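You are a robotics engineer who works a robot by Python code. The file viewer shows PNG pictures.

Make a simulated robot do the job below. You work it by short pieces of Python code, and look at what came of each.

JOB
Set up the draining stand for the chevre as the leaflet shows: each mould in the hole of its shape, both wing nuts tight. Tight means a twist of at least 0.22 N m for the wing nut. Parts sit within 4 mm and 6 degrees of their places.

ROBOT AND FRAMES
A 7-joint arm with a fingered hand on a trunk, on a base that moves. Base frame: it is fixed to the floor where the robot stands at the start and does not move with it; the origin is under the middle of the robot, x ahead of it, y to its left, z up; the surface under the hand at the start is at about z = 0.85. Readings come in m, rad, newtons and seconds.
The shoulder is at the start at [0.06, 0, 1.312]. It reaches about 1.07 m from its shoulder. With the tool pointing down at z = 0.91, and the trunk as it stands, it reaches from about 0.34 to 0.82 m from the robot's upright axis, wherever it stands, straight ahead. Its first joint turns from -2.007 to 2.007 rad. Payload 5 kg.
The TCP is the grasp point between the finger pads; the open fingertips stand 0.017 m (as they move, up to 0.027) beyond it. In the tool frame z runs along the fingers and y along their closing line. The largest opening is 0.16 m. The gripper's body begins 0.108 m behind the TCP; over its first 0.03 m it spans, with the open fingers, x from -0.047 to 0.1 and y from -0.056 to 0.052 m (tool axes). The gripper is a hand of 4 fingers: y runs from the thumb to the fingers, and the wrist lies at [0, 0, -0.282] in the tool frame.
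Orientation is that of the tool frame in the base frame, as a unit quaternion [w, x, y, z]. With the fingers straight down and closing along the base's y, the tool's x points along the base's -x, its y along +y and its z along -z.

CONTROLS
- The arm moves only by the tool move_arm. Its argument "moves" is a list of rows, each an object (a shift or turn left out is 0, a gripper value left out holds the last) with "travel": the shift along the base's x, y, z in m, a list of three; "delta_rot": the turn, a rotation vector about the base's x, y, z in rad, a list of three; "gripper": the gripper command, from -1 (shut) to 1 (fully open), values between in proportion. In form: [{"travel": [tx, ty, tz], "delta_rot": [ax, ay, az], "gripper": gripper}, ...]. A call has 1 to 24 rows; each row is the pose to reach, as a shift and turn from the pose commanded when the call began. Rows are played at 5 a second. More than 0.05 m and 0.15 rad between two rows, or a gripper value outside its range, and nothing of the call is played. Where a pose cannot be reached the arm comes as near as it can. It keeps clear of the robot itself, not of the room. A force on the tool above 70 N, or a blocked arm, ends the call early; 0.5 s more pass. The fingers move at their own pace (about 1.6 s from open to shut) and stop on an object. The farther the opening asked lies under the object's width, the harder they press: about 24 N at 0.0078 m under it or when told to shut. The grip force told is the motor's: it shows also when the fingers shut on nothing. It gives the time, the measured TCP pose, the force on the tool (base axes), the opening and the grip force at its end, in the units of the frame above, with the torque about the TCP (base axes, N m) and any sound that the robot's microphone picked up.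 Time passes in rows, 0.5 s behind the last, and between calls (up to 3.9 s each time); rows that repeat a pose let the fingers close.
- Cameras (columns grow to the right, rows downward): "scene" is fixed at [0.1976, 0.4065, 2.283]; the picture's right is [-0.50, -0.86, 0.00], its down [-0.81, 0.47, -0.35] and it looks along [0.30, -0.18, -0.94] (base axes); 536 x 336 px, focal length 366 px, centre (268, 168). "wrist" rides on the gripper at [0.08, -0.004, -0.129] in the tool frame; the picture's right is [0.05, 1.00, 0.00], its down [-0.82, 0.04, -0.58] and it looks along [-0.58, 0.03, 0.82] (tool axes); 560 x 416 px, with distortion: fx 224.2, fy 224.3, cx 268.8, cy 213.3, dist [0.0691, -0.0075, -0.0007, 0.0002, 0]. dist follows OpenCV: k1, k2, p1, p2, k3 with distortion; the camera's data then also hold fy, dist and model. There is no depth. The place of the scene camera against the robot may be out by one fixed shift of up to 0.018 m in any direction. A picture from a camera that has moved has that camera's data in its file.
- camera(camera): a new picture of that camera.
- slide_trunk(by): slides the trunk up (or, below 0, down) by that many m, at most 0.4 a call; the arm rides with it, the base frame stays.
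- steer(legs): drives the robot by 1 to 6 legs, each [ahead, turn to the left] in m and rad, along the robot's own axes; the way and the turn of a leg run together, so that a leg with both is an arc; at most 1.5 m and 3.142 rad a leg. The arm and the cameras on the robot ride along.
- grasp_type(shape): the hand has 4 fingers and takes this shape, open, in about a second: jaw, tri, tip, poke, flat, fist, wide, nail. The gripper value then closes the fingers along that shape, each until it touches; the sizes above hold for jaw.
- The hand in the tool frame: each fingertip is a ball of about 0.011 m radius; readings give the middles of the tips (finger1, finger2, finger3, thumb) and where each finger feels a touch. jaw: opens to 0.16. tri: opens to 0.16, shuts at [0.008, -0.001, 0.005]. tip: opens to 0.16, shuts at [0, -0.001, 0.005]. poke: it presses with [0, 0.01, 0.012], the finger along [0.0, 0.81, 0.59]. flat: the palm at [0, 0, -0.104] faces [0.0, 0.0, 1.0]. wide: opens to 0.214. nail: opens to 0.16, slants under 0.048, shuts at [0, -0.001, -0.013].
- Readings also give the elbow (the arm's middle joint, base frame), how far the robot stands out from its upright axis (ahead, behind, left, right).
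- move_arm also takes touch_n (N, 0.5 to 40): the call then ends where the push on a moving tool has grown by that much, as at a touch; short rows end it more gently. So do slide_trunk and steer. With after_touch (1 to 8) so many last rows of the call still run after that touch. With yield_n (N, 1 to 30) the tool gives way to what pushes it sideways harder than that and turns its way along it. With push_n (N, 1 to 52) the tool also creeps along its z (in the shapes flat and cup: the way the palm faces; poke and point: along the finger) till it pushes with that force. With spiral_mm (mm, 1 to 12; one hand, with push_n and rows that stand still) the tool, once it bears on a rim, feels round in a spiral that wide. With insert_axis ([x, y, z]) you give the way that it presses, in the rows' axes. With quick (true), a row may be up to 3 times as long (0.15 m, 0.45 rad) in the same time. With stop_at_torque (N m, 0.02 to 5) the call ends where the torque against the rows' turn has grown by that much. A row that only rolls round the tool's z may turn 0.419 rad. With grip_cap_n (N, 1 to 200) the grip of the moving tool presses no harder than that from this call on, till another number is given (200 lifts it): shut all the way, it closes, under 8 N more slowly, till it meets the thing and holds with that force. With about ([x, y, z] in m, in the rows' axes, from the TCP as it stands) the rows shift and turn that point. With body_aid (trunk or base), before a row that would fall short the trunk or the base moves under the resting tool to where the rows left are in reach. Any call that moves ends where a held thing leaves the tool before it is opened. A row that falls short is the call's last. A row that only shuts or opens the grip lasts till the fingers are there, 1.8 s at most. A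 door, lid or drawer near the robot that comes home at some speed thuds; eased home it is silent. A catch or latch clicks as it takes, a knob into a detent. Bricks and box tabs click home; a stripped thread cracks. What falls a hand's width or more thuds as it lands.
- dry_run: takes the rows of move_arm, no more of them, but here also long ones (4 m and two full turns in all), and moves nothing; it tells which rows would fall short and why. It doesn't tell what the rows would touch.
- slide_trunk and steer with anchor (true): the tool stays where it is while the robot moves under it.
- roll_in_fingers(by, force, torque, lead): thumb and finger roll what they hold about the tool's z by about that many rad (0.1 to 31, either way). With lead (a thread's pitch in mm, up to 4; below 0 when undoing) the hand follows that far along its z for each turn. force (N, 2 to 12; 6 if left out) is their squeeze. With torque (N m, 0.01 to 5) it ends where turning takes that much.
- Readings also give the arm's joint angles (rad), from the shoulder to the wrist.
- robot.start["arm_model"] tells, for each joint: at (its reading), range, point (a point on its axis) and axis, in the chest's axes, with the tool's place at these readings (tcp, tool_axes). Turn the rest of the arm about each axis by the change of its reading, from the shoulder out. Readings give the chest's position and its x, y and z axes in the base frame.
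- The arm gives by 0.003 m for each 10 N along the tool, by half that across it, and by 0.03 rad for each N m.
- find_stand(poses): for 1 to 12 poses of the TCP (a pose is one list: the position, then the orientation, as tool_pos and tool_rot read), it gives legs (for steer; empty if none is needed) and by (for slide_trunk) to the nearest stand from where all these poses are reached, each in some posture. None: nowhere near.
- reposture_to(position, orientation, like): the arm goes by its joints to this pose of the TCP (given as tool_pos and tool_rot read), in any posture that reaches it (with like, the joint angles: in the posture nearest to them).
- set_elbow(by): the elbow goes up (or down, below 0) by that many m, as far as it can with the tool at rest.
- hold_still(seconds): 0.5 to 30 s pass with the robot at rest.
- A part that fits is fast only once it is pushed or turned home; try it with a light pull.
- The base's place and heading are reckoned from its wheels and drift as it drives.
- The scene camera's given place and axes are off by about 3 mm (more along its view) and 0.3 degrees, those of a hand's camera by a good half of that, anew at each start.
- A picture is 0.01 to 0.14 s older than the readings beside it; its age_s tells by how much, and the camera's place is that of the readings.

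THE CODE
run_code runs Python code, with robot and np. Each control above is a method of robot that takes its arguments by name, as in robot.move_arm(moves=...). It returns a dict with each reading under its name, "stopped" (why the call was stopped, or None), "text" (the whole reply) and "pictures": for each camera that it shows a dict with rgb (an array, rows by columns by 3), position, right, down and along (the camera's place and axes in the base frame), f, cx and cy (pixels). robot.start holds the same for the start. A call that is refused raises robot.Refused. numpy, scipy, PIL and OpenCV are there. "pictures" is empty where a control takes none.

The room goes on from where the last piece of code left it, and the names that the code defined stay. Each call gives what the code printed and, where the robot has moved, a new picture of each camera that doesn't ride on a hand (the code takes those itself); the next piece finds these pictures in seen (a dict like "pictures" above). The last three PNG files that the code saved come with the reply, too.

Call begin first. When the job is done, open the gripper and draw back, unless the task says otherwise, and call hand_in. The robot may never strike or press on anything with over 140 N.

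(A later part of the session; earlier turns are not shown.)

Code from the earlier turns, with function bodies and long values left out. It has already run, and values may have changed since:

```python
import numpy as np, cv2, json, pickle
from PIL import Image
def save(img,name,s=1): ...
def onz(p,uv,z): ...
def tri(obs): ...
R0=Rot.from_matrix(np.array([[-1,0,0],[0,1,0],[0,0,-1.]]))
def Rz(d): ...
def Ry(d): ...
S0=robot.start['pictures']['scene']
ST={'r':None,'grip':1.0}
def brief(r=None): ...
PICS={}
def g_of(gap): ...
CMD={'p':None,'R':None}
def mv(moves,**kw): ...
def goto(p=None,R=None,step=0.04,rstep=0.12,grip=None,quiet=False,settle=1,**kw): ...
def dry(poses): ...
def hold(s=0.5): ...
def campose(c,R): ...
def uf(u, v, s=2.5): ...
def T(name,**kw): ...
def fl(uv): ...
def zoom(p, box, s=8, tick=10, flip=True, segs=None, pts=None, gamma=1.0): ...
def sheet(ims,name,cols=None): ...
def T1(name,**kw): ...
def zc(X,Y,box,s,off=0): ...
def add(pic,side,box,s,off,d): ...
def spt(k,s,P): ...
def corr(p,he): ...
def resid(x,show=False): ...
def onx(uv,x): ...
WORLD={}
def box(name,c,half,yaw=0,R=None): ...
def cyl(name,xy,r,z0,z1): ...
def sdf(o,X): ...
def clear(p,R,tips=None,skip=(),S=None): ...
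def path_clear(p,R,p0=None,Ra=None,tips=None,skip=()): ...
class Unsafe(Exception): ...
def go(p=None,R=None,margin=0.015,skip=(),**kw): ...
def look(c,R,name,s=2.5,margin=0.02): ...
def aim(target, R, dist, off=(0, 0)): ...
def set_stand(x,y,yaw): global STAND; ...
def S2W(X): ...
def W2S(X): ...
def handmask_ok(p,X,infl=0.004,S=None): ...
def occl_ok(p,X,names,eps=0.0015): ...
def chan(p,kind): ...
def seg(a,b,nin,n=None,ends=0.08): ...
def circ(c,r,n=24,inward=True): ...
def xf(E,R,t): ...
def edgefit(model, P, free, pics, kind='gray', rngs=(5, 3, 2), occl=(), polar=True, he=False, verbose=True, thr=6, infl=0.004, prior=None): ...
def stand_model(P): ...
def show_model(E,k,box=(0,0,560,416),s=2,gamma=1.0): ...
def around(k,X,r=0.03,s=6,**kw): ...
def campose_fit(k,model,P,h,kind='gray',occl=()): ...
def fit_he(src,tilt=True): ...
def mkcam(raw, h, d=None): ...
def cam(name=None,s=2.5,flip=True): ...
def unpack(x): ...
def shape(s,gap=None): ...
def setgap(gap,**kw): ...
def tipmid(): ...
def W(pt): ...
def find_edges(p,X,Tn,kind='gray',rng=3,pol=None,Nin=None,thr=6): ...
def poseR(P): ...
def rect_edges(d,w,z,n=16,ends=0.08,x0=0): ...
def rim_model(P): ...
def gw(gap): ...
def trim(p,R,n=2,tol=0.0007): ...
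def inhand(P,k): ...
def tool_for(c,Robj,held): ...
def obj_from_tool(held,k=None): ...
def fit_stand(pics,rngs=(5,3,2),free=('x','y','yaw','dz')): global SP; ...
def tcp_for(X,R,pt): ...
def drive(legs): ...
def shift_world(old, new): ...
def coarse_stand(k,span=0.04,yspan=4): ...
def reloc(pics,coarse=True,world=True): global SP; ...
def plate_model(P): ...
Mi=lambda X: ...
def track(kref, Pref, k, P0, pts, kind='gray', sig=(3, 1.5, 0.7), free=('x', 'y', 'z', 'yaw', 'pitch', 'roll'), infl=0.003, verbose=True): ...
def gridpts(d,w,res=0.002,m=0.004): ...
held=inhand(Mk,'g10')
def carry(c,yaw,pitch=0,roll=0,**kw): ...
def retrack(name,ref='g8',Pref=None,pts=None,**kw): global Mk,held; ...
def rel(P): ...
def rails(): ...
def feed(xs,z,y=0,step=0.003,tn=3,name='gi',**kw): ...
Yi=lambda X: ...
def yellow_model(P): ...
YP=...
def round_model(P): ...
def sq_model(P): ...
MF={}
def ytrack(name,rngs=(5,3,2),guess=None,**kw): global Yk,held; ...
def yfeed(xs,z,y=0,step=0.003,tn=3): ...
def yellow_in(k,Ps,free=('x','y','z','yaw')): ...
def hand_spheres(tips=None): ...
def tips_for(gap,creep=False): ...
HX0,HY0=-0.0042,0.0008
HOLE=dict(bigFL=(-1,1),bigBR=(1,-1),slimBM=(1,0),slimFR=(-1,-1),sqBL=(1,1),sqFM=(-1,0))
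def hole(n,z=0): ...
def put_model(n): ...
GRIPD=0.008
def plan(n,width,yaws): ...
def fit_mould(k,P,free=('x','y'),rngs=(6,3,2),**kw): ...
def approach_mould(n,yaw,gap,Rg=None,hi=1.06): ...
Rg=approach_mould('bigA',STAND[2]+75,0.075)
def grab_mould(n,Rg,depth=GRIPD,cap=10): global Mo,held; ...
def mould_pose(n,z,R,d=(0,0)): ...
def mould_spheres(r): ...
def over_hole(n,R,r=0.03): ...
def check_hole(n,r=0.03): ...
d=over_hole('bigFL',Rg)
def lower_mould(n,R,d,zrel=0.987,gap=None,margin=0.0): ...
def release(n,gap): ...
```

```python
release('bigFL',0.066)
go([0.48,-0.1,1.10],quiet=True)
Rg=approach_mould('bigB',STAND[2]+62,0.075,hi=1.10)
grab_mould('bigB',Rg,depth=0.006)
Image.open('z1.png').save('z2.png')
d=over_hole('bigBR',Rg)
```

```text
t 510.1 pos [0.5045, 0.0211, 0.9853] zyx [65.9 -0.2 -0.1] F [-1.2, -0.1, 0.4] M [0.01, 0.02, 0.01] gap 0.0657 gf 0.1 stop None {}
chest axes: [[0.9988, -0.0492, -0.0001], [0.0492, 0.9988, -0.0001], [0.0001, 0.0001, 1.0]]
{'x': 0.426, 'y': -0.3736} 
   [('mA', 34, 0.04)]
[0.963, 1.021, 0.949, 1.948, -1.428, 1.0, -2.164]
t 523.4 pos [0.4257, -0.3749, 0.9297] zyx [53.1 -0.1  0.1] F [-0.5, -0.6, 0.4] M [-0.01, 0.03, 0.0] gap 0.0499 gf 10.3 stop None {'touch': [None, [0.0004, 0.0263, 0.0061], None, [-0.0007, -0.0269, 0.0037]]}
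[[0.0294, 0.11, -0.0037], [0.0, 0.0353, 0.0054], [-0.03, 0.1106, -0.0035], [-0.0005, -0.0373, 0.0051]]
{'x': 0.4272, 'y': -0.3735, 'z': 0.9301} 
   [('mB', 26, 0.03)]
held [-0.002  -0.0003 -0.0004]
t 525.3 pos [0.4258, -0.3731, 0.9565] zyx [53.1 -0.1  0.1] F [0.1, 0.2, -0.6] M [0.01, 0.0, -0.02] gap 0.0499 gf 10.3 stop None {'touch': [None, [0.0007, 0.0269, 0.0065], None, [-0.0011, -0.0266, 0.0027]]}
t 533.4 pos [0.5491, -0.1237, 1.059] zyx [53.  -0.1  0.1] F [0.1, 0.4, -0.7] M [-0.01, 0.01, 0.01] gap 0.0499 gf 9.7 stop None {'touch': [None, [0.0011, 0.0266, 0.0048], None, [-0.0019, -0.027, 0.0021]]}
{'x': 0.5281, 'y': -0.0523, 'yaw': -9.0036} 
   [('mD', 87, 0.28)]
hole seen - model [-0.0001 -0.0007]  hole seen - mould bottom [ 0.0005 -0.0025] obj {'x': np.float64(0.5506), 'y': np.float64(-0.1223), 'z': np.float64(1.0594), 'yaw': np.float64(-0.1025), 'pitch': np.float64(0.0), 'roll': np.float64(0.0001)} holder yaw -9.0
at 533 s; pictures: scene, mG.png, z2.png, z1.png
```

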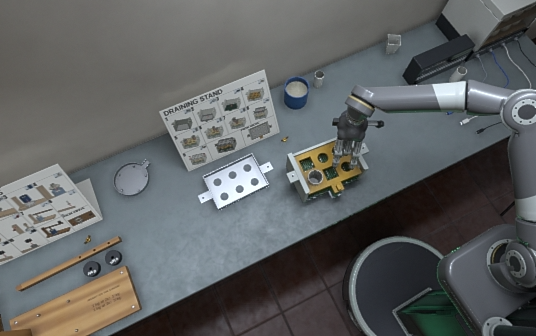

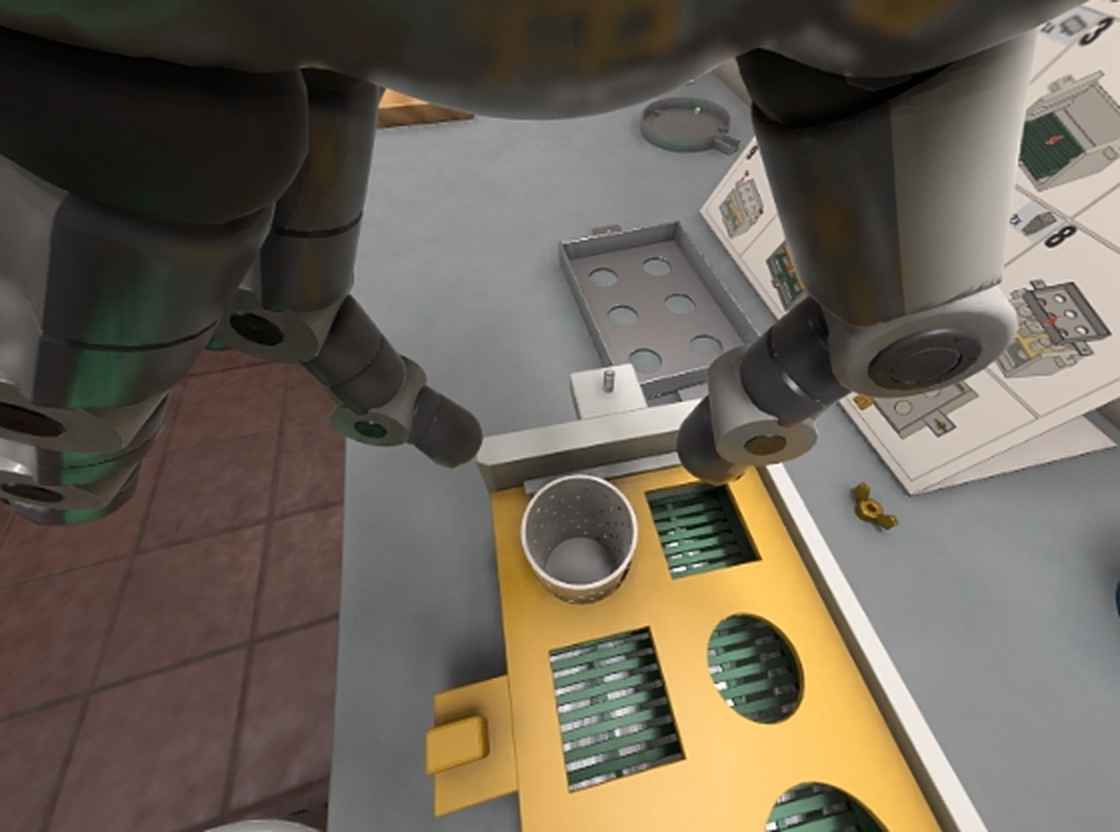

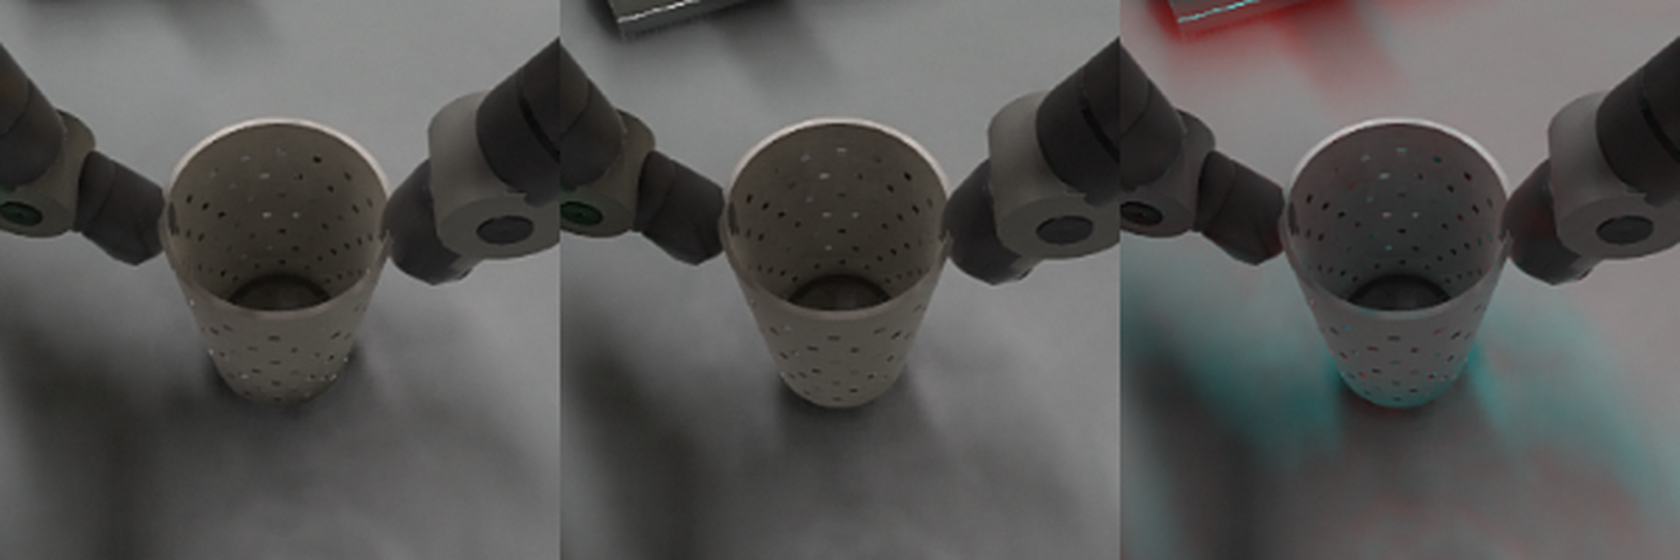

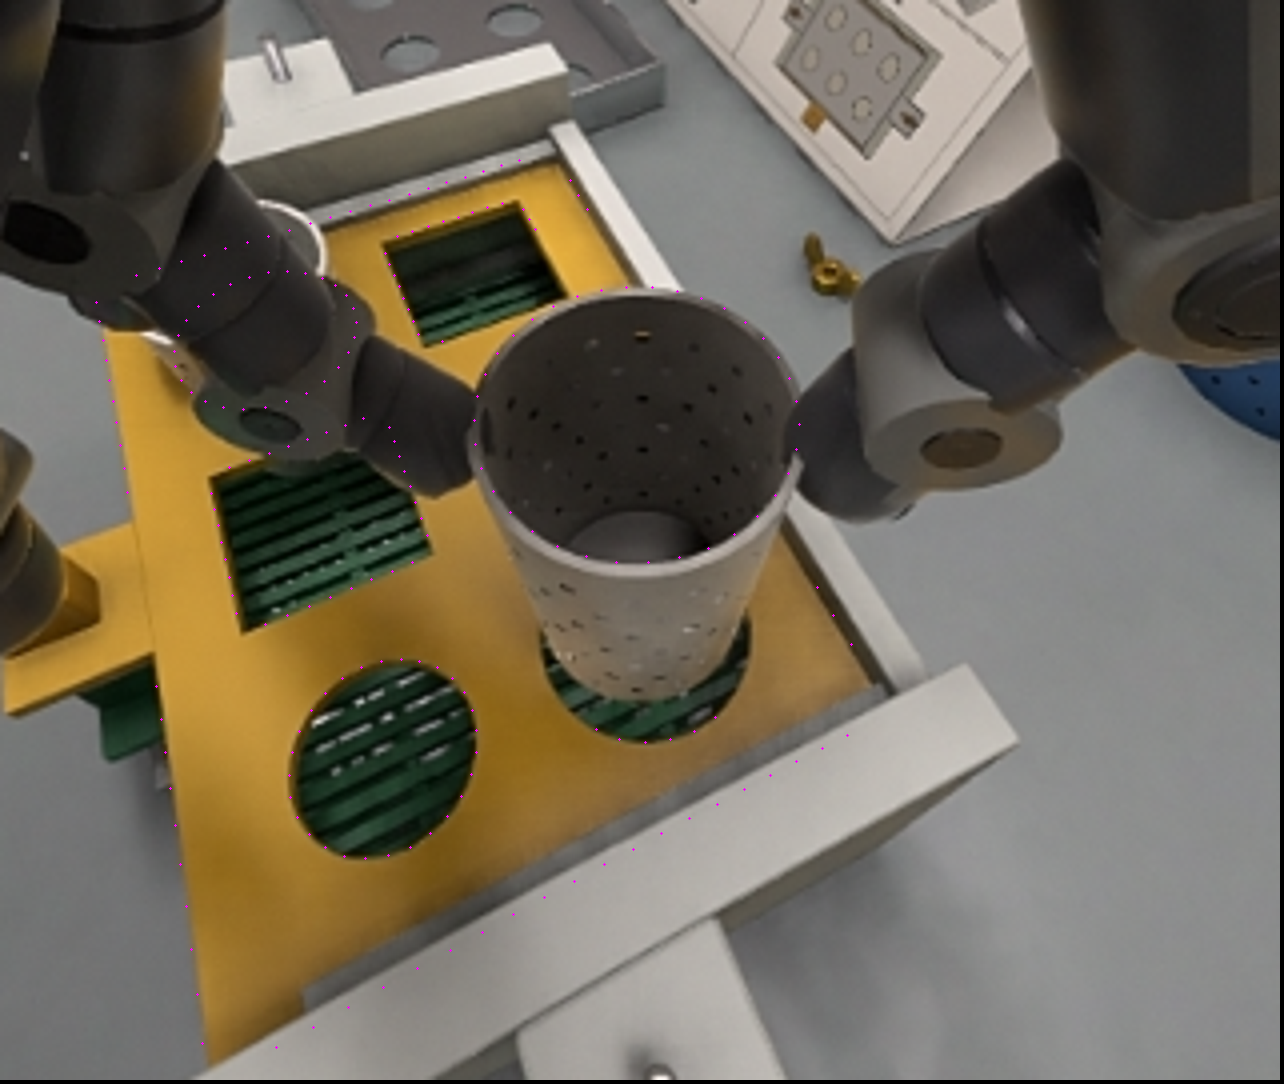

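```python
held=(np.array([-0.001,-0.0004,-0.0008]),held[1])
r=lower_mould('bigBR',Rg,d*0.7)
if obj_from_tool(held)['z']<0.995:
    release('bigBR',0.064)
```

```text
clear (0.0146, 'standR', np.float64(1.0))
t 536.4 pos [0.5483, -0.1215, 1.0042] zyx [52.9 -0.1  0.1] F [1.2, -1.2, -0.1] M [0.0, -0.04, 0.02] gap 0.0499 gf 9.9 stop None {'touch': [None, [0.0005, 0.0271, 0.0046], None, [-0.0016, -0.0268, 0.0033]]}
   err [ 0.0019 -0.0036  0.    ] 0.003
clear (0.0033, 'standB', np.float64(1.0))
t 540.0 pos [0.5514, -0.1269, 0.9895] zyx [53.2  0.2 -0.4] F [-0.9, 1.0, 0.0] M [0.01, 0.0, 0.03] gap 0.0497 gf 9.9 stop stopped in row 10: the force on the tool changed by as much as was asked; the commanded pose now lies on the row's line, as far along as the tool got {'touch': [None, [0.0012, 0.0267, 0.0055], None, [-0.001, -0.0276, 0.0023]]}
t 540.0 pos [0.5514, -0.1269, 0.9895] zyx [53.2  0.2 -0.4] F [-0.9, 1.0, 0.0] M [0.01, 0.0, 0.03] gap 0.0497 gf 9.9 stop stopped in row 10: the force on the tool changed by as much as was asked; the commanded pose now lies on the row's line, as far along as the tool got {'touch': [None, [0.0012, 0.0267, 0.0055], None, [-0.001, -0.0276, 0.0023]]}
rim z 0.9902931780793698 [[0.0306, 0.0947, 0.0036], [0.0, 0.0353, 0.0054], [-0.0304, 0.096, 0.0037], [-0.0005, -0.0373, 0.0051]]
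t 541.8 pos [0.5516, -0.1269, 0.9894] zyx [53.2  0.2 -0.4] F [-0.7, -0.7, -0.4] M [0.0, 0.02, 0.04] gap 0.0639 gf 0.0 stop None {}
chest axes: [[0.9988, -0.0492, -0.0001], [0.0492, 0.9988, -0.0001], [0.0001, 0.0001, 1.0]]
at 544 s; pictures: scene, mE.png, mG.png
```

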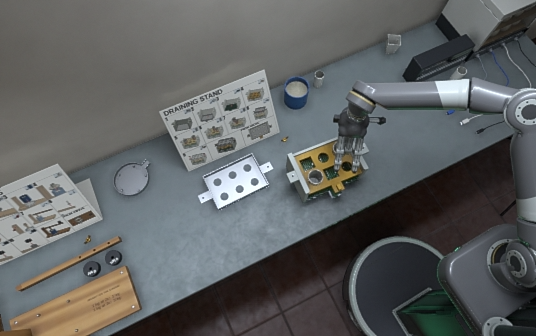

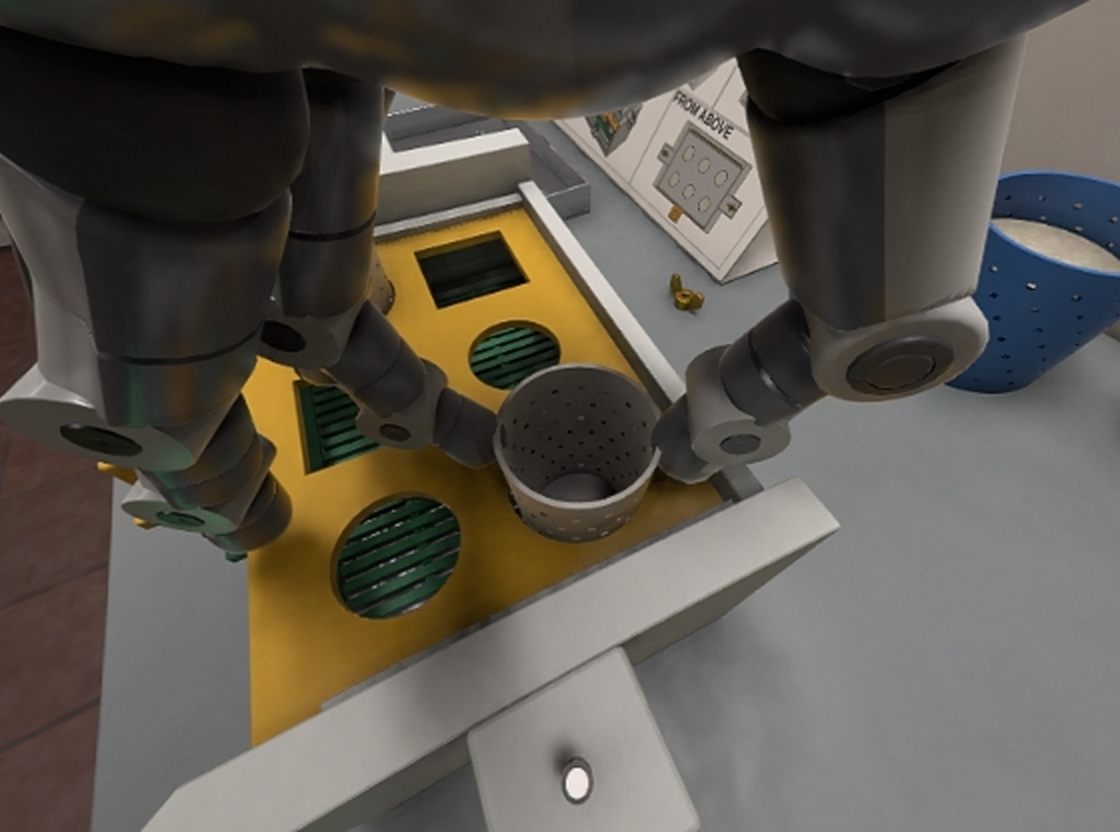

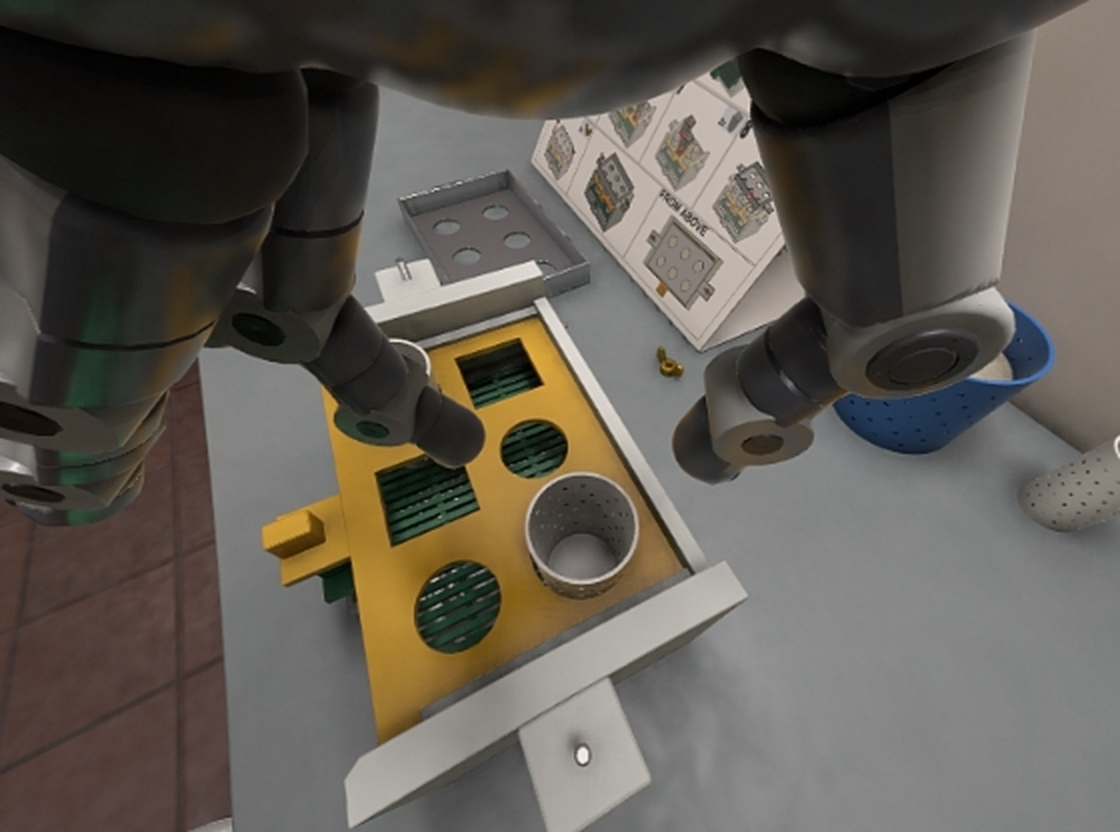

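```python
go([0.45,-0.25,1.12],Rz(10)*R0,quiet=True)
shape('wide');mv([{'gripper':1}]*2)
go([0.28,-0.32,1.05],Rz(-10)*R0,quiet=True)
go([0.27,-0.32,0.93],Rz(-10)*R0,quiet=True);hold();cam('u1',2)
go([0.25,-0.55,0.93],Rz(-35)*R0,quiet=True);hold();cam('u2',2)
go([0.25,-0.55,1.10],quiet=True)
```

```text
at 555 s; pictures: scene, u1.png, u2.png
```

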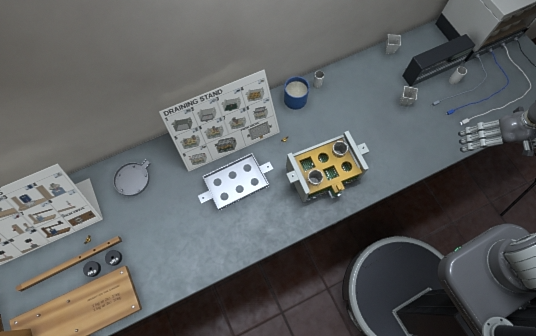

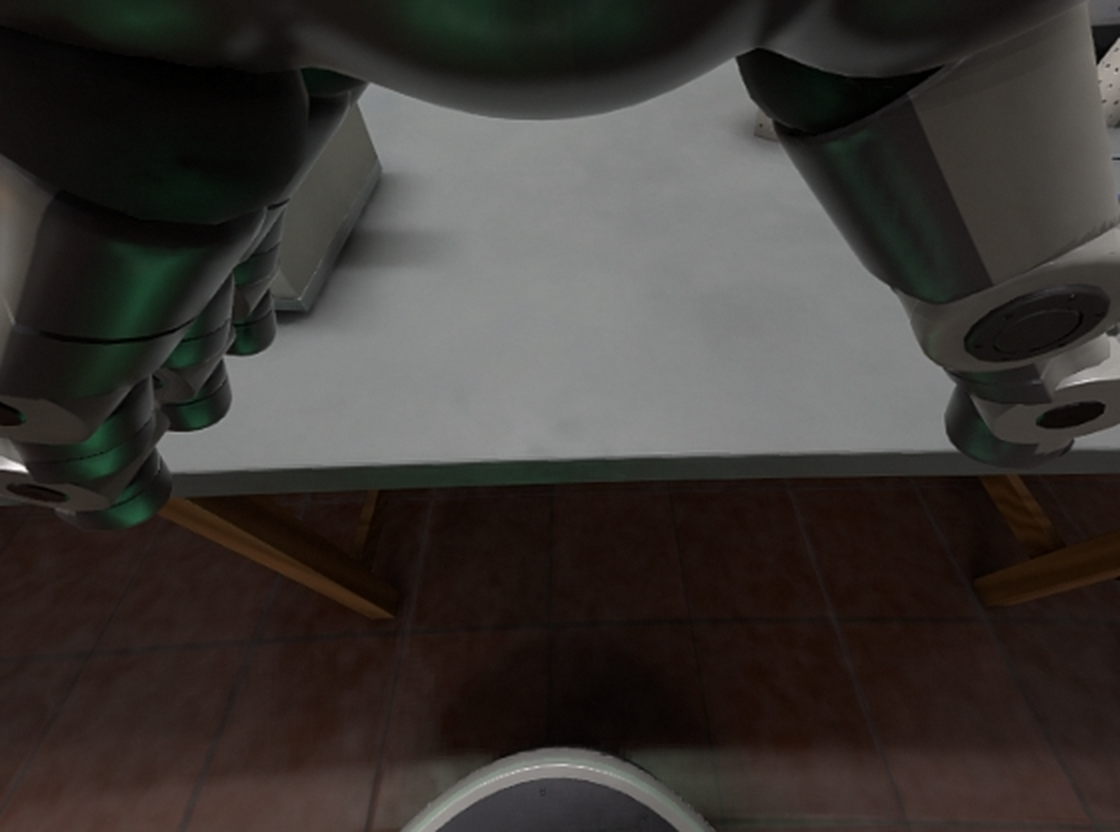

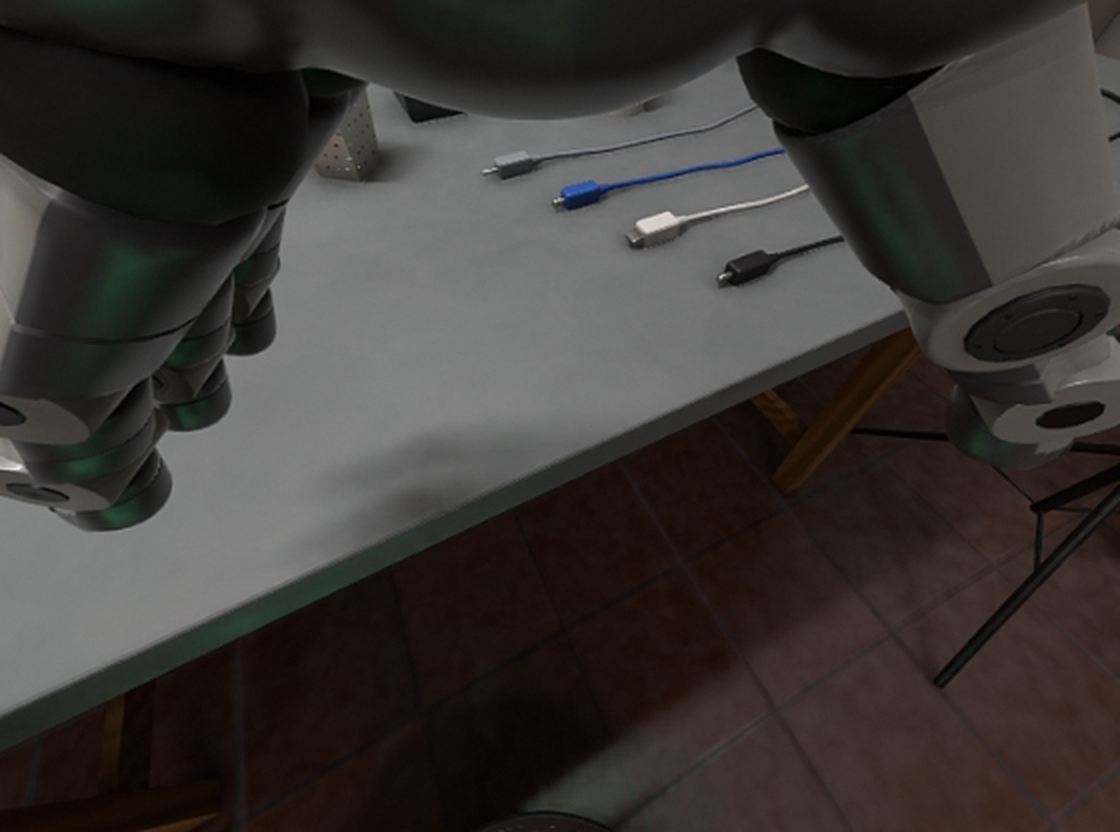

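```python
print('legL foot',onz(PICS['u1'],uf(392,617,2),0),onz(PICS['u2'],uf(218,826,2),0))
print('legR foot',onz(PICS['u1'],uf(985,606,2),0),onz(PICS['u2'],uf(783,492,2),0))
print('tripod foot',onz(PICS['u2'],uf(939,685,2),0))
for k,uv in(('u1',(165,515)),('u1',(1119,580)),('u2',(920,350))):
    for z in(0.2,0.4,0.6): print(k,uv,onz(PICS[k],uf(*uv,2),z))
print('base front',onz(PICS['u1'],uf(560,747,2),0.2),onz(PICS['u1'],uf(560,747,2),0.3))
print('edge',onz(PICS['u1'],uf(560,458,2),0.85),onz(PICS['u2'],uf(560,465,2),0.85))
for k in WORLD:
    if k.startswith('m_') or k in('blue','control','cave'): print(k,WORLD[k][1])
```

```text
legL foot [0.4345 0.0617 0.    ] [0.4175 0.0645 0.    ]
legR foot [ 0.3106 -1.1822  0.    ] [ 0.3167 -1.182   0.    ]
tripod foot [-0.1106 -1.1266  0.    ]
u1 (165, 515) [0.6362 0.4326 0.2   ]
u1 (165, 515) [0.5329 0.2588 0.4   ]
u1 (165, 515) [0.4296 0.0851 0.6   ]
u1 (1119, 580) [ 0.3074 -1.2621  0.2   ]
u1 (1119, 580) [ 0.2807 -1.0411  0.4   ]
u1 (1119, 580) [ 0.254  -0.8201  0.6   ]
u2 (920, 350) [ 0.3835 -1.6115  0.2   ]
u2 (920, 350) [ 0.3364 -1.3543  0.4   ]
u2 (920, 350) [ 0.2893 -1.0971  0.6   ]
base front [ 0.1779 -0.279   0.2   ] [ 0.1796 -0.283   0.3   ]
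edge [ 0.3055 -0.3163  0.85  ] [ 0.2789 -0.557   0.85  ]
m_sqA [ 0.62   -0.551   0.8905]
m_slimA [ 0.9028 -0.2764]
m_sqB [ 0.8779 -0.673 ]
m_slimB [ 0.5887 -0.8166]
blue [ 0.8827 -0.147 ]
control [ 0.705  -0.8041  0.91  ]
cave [ 0.7969 -1.1663  1.05  ]
at 555 s; pictures: none, as the robot has not moved
```

```python
go([0.42,-0.42,1.10],Rz(90)*R0,quiet=True)
R=Rz(150)*Ry(-35)*R0
dry([([0.40,-0.45,1.02],R)])
go([0.40,-0.45,1.02],R);hold();p=cam('u3',0)
print(ST['r']['joint angles'])
b=np.array(ST['r']['robot x, y, heading'])
segs=[[[b[0]+dx,b[1],0.6],[b[0]+dx,b[1],1.3]] for dx in(0,0.17)]+[[[b[0]-0.2,b[1],z],[b[0]+0.17,b[1],z]] for z in(0.85,1.0)]
sheet([zoom(p,(0,0,560,416),2,tick=0,segs=segs,gamma=0.7)],'z1.png')
```

```text
t 559.6 pos [0.4151, -0.4246, 1.1008] zyx [85.7 -0.3 -0.2] F [0.2, 0.0, -1.2] M [-0.07, 0.0, 0.01] gap 0.2116 gf 0.1 stop None {}
   err [ 0.0049  0.0046 -0.0008] 0.075
would fall short: row 1 (row 1: joint 7 at its end (1 is at the shoulder); short by 0.087 m and 1.187 rad; another posture of the arm reaches the last pose; with body_aid the robot looks for a place from which the rows are in reach)
fingertips at the last pose, as now bent (base frame): [[0.356, -0.571, 1.018], [0.335, -0.556, 1.034], [0.315, -0.541, 1.051], [0.471, -0.359, 1.029]]
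  (cmd far from measured, resync) [-0.016  -0.0258 -0.0817]
t 561.1 pos [0.416, -0.4242, 1.1017] zyx [85.9 -0.7  0.1] F [0.4, -0.4, -0.4] M [-0.01, -0.05, -0.03] gap 0.2116 gf 0.0 stop None {}
   err [-0.016  -0.0258 -0.0817] 1.261
[1.29, 1.096, 1.407, 1.934, -1.602, 1.492, -3.011]
at 562 s; pictures: scene, z1.png
```

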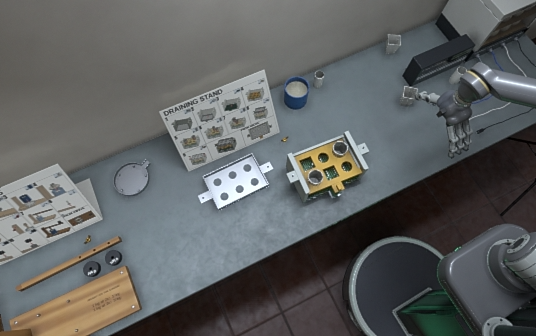

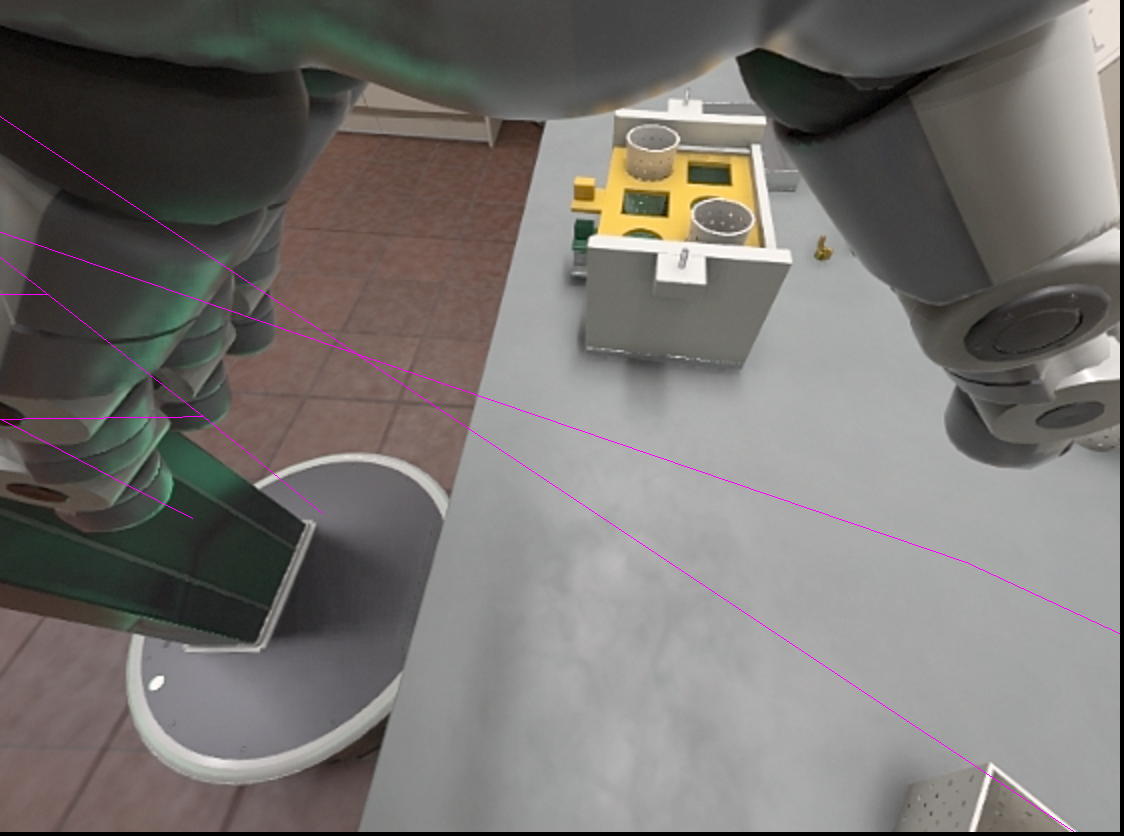

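```python
print(onz(PICS['u3'],uf(305,521,2),0.3)-[b[0],b[1],0],onz(PICS['u3'],uf(258,643,2),0.3)-[b[0],b[1],0])
def reach_ok(p,R):
    rows=[{'travel':(np.array(p)-CMD['p']).tolist(),'delta_rot':(R*CMD['R'].inv()).as_rotvec().tolist()}]
    t=robot.dry_run(moves=rows)['text'];return t.startswith('every row'),t.splitlines()[0]
def go(p=None,R=None,margin=0.015,skip=(),**kw):
    p=CMD['p'] if p is None else np.array(p,float); R=CMD['R'] if R is None else R
    b=path_clear(p,R,skip=skip)
    if b[0]<margin: raise Unsafe(str(b))
    ok,t=reach_ok(p,R)
    if not ok: raise Unsafe(t)
    r=goto(p,R,**kw)
    if r['stopped'] and 'touch_n' not in kw: raise Unsafe('stopped '+str(r['stopped']))
    return r
go([0.45,-0.40,1.12],Rz(-20)*R0,quiet=True)
go([0.45,-0.35,1.12],Rz(-120)*R0,quiet=True)
R=Rz(-165)*Ry(-30)*R0
go([0.42,-0.33,1.05],R);hold();p=cam('u3',0)
print(ST['r']['joint angles'])
segs=[[[b[0]+dx,b[1],0.6],[b[0]+dx,b[1],1.15]] for dx in(0.17,)]+[[[b[0]+0.17,b[1]-0.15,z],[b[0]+0.17,b[1]+0.15,z]] for z in(0.85,1.0)]
sheet([zoom(p,(0,0,560,416),2,tick=0,segs=segs,gamma=0.7)],'z1.png')
```

```text
[-0.0301  0.11    0.3   ] [-0.0328 -0.1106  0.3   ]
t 570.9 pos [0.4201, -0.3309, 1.0502] zyx [-163.1   28.9   -8.5] F [0.4, -0.4, -0.1] M [0.01, 0.04, -0.01] gap 0.2116 gf 0.0 stop None {}
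[0.7, 1.178, 1.08, 1.536, -1.62, 2.004, 1.203]
at 571 s; pictures: scene, z1.png
```

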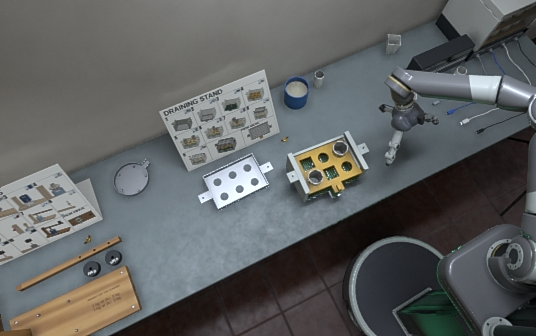

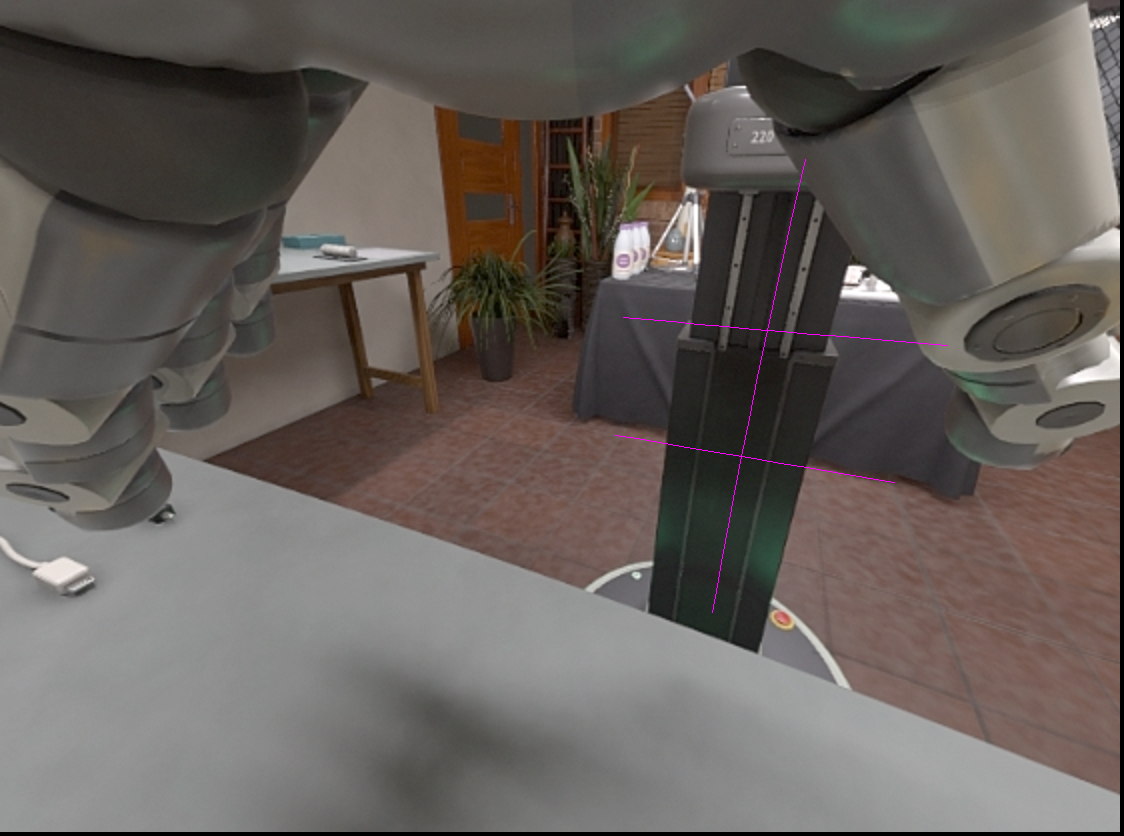

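```python
go([0.42,-0.3,1.15],Rz(-90)*R0,quiet=True)
go([0.36,-0.27,1.22],Rz(0)*R0,quiet=True)
drive([[0,-0.62],[0.335,0],[0,0.60]])
R=Rz(20)*Ry(5)*R0
look(aim(S2W([-0.01,0,0.97]),R,0.31,(0,-0.06)),R,'s12',0,margin=0.04)
R=Rz(-30)*Ry(5)*R0
look(aim(S2W([-0.01,0,0.97]),R,0.29,(0,-0.06)),R,'s13',2,margin=0.04)
reloc(['s12','s13']);Rst=Rz(STAND[2])
for k in('s12','s13'): fit_stand([k])
R=Rz(0)*Ry(-5)*R0
go([0.65,-0.35,1.15],R,quiet=True)
look(aim(np.r_[WORLD['m_slimA'][1],0.92],R,0.30,(0,-0.03)),R,'k1',2,margin=0.04)
R=Rz(-30)*Ry(-5)*R0
look(aim(np.r_[WORLD['m_sqB'][1],0.92],R,0.32,(0,-0.03)),R,'k2',2,margin=0.04)
```

```text
base [0.1511, -0.4466, -0.064] stop None tool [0.6251, -0.4835, 1.218] [0.538, 0.302, 0.345, 0.374]
coarse [7302.232   -0.001    0.002    0.   ]
{'x': 0.5319, 'y': -0.053, 'yaw': -9.1962, 'dz': 0.0001} 
   [('s12', 190, 0.44), ('s13', 192, 0.25)]
stand [ 0.5319 -0.053  -9.1962] change [-0.0003  0.     -0.2162]
{'x': 0.5329, 'y': -0.0528, 'yaw': -9.2086, 'dz': -0.0002} 
   [('s12', 189, 0.07)]
{'x': 0.5313, 'y': -0.0531, 'yaw': -9.2893, 'dz': 0.0002} 
   [('s13', 192, 0.09)]
at 598 s; pictures: scene, s13.png, k1.png, k2.png
```

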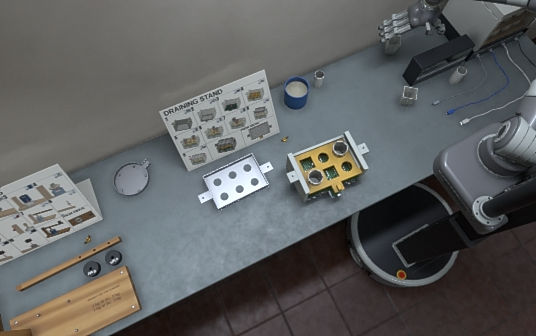

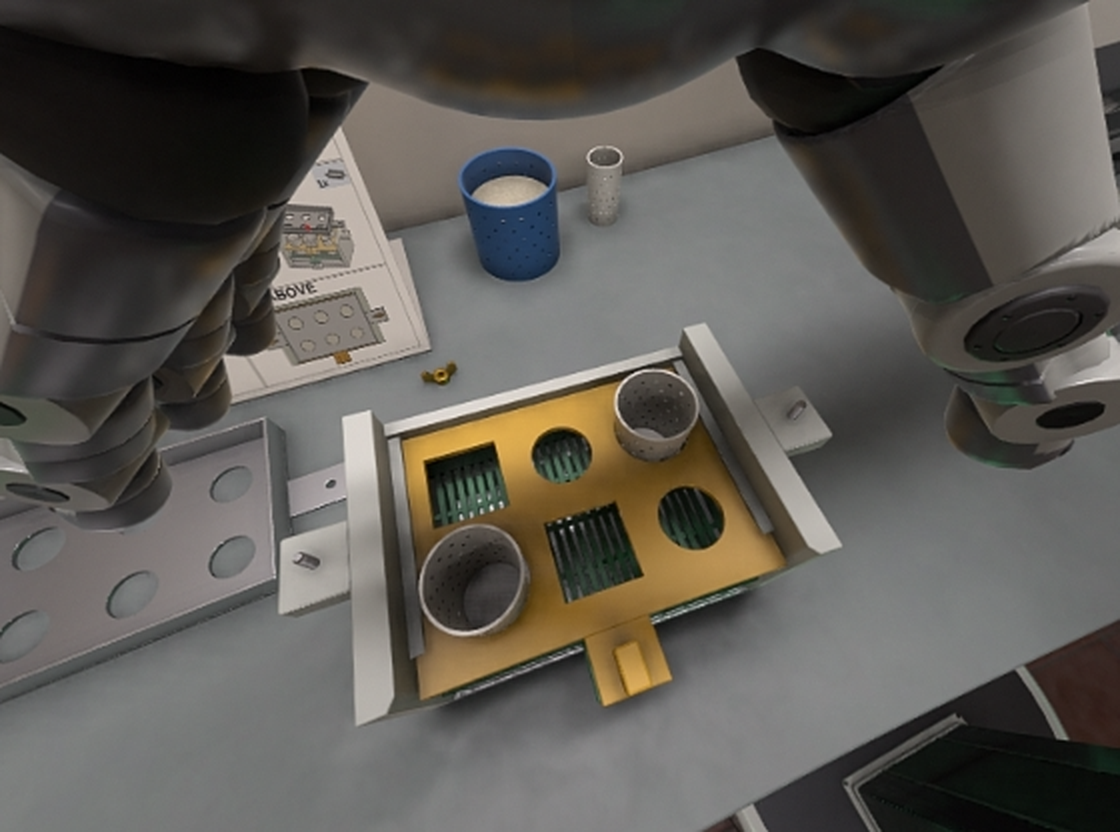

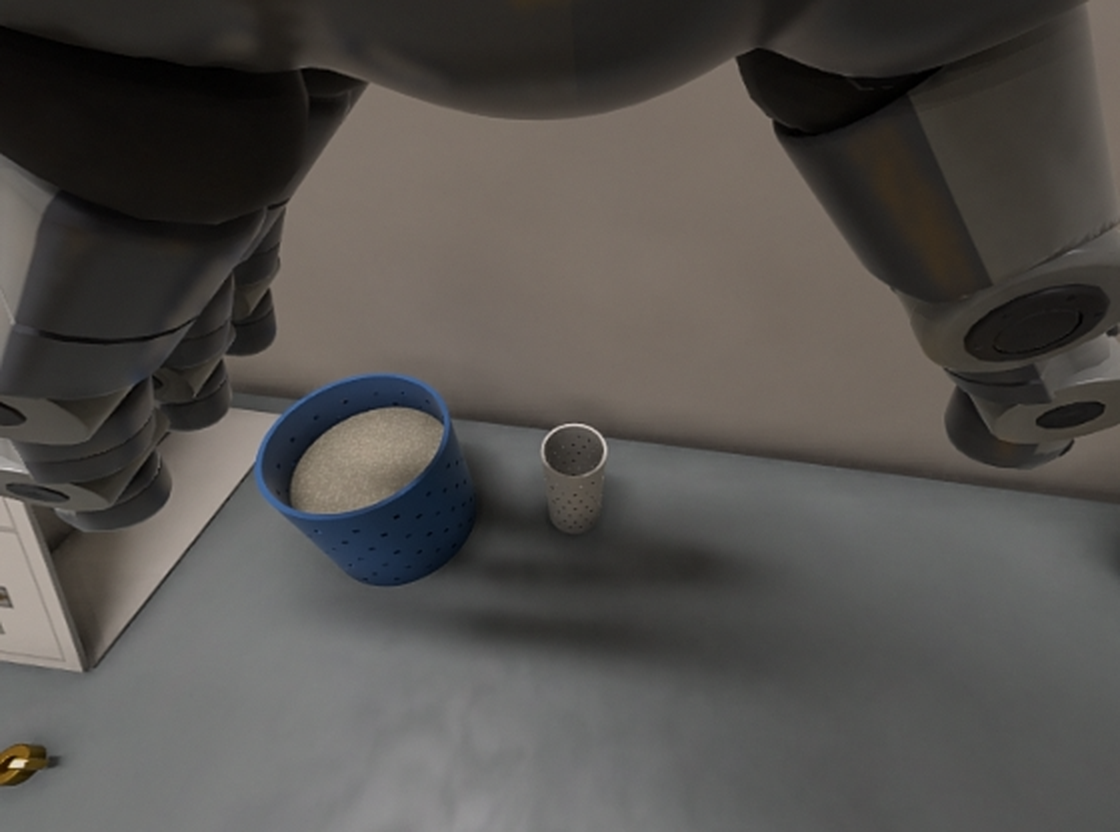

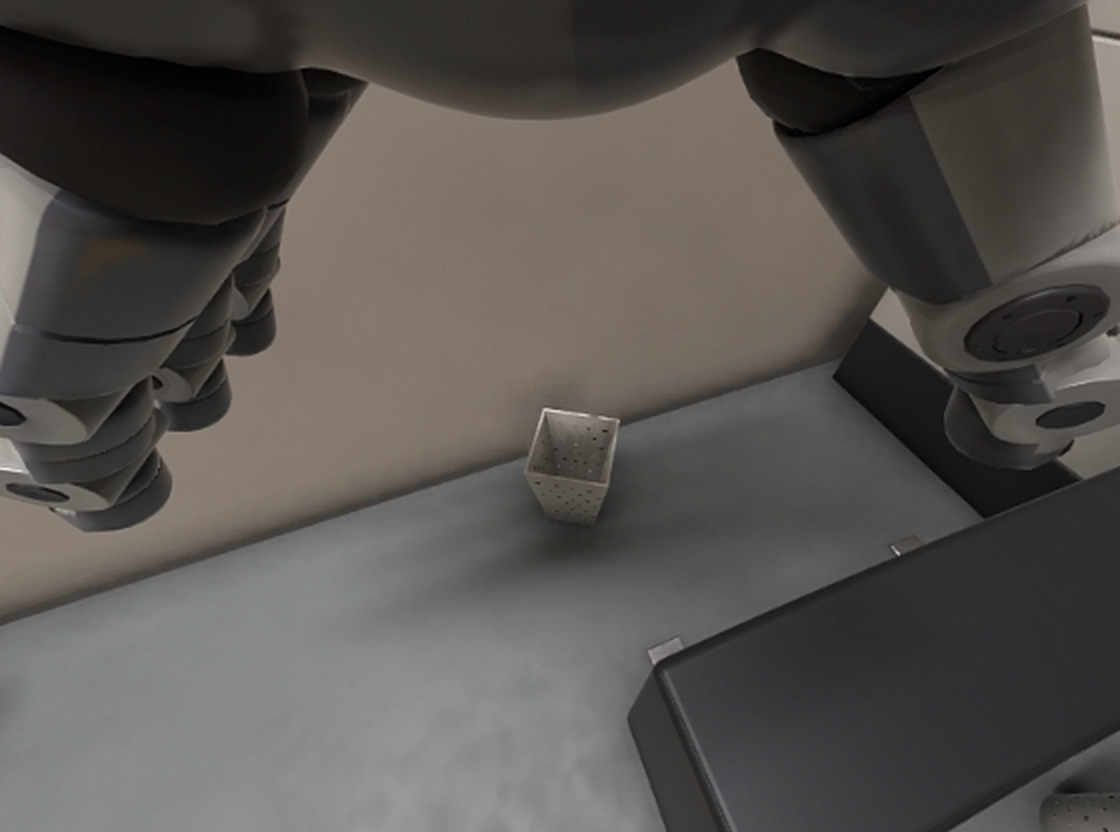

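```python
print('wall base',onz(PICS['k1'],uf(700,448,2),0.85),onz(PICS['k1'],uf(1050,492,2),0.85),onz(PICS['k2'],uf(100,597,2),0.85),onz(PICS['k2'],uf(820,366,2),0.85))
print(tri([(PICS['k2'],uf(662,665,2)),(S0,np.array((1240,172))/3)]))
print('cave foot',onz(PICS['k2'],uf(834,376,2),0.85),'box foot',onz(PICS['k2'],uf(627,717,2),0.85))
go(CMD['p']+[0,0,0.06],quiet=True)
R=Rz(-20)*Ry(-5)*R0
look(aim([0.62,-0.74,0.93],R,0.36,(0,-0.04)),R,'k3',2,margin=0.06)
R=Rz(-85)*Ry(-5)*R0
look(aim([0.62,-0.76,0.93],R,0.36,(0,-0.04)),R,'k4',2,margin=0.06)
```

```text
wall base [ 0.9596 -0.3797  0.85  ] [ 0.9349 -0.6372  0.85  ] [ 0.958  -0.3505  0.85  ] [ 0.8961 -0.9619  0.85  ]
(array([ 0.7362, -0.6314,  0.9897]), [array([8.6, 6.2]), array([1.6, 0.7])])
cave foot [ 0.8794 -0.9633  0.85  ] box foot [ 0.7304 -0.6324  0.85  ]
Traceback (most recent call last):
  File "code76", line 7, in <module>
    look(aim([0.62,-0.74,0.93],R,0.36,(0,-0.04)),R,'k3',2,margin=0.06)
    ~~~~^^^^^^^^^^^^^^^^^^^^^^^^^^^^^^^^^^^^^^^^^^^^^^^^^^^^^^^^^^^^^^
  File "code74", line 9, in go
    if b[0]<margin: raise Unsafe(str(b))
                    ^^^^^^^^^^^^^^^^^^^^
Unsafe: (0.0491, 'wall', np.float64(0.03))
at 599 s; pictures: scene
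```

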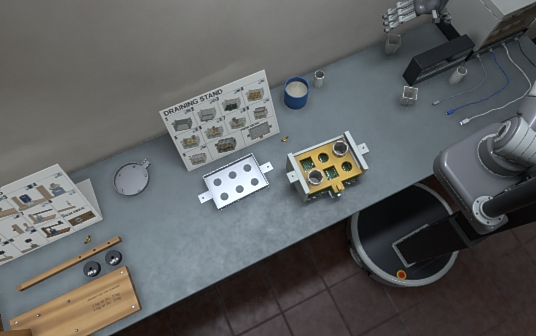

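```python
box('wall',np.array([0.9596,-0.38,1.3])+Rz(-5.7).apply([0.1,0,0]),[0.1,2.5,0.6],-5.7)
box('control',[0.695,-0.79,0.925],[0.04,0.165,0.075],-5.7)
box('cave',[0.71,-1.16,1.05],[0.17,0.21,0.25],-5.7)
R=Rz(-20)*Ry(-5)*R0
look(aim([0.62,-0.74,0.93],R,0.36,(0,-0.04)),R,'k3',2,margin=0.03)
R=Rz(-85)*Ry(-5)*R0
look(aim([0.62,-0.76,0.93],R,0.36,(0,-0.04)),R,'k4',2,margin=0.05)
```

```text
at 605 s; pictures: scene, k3.png, k4.png
```

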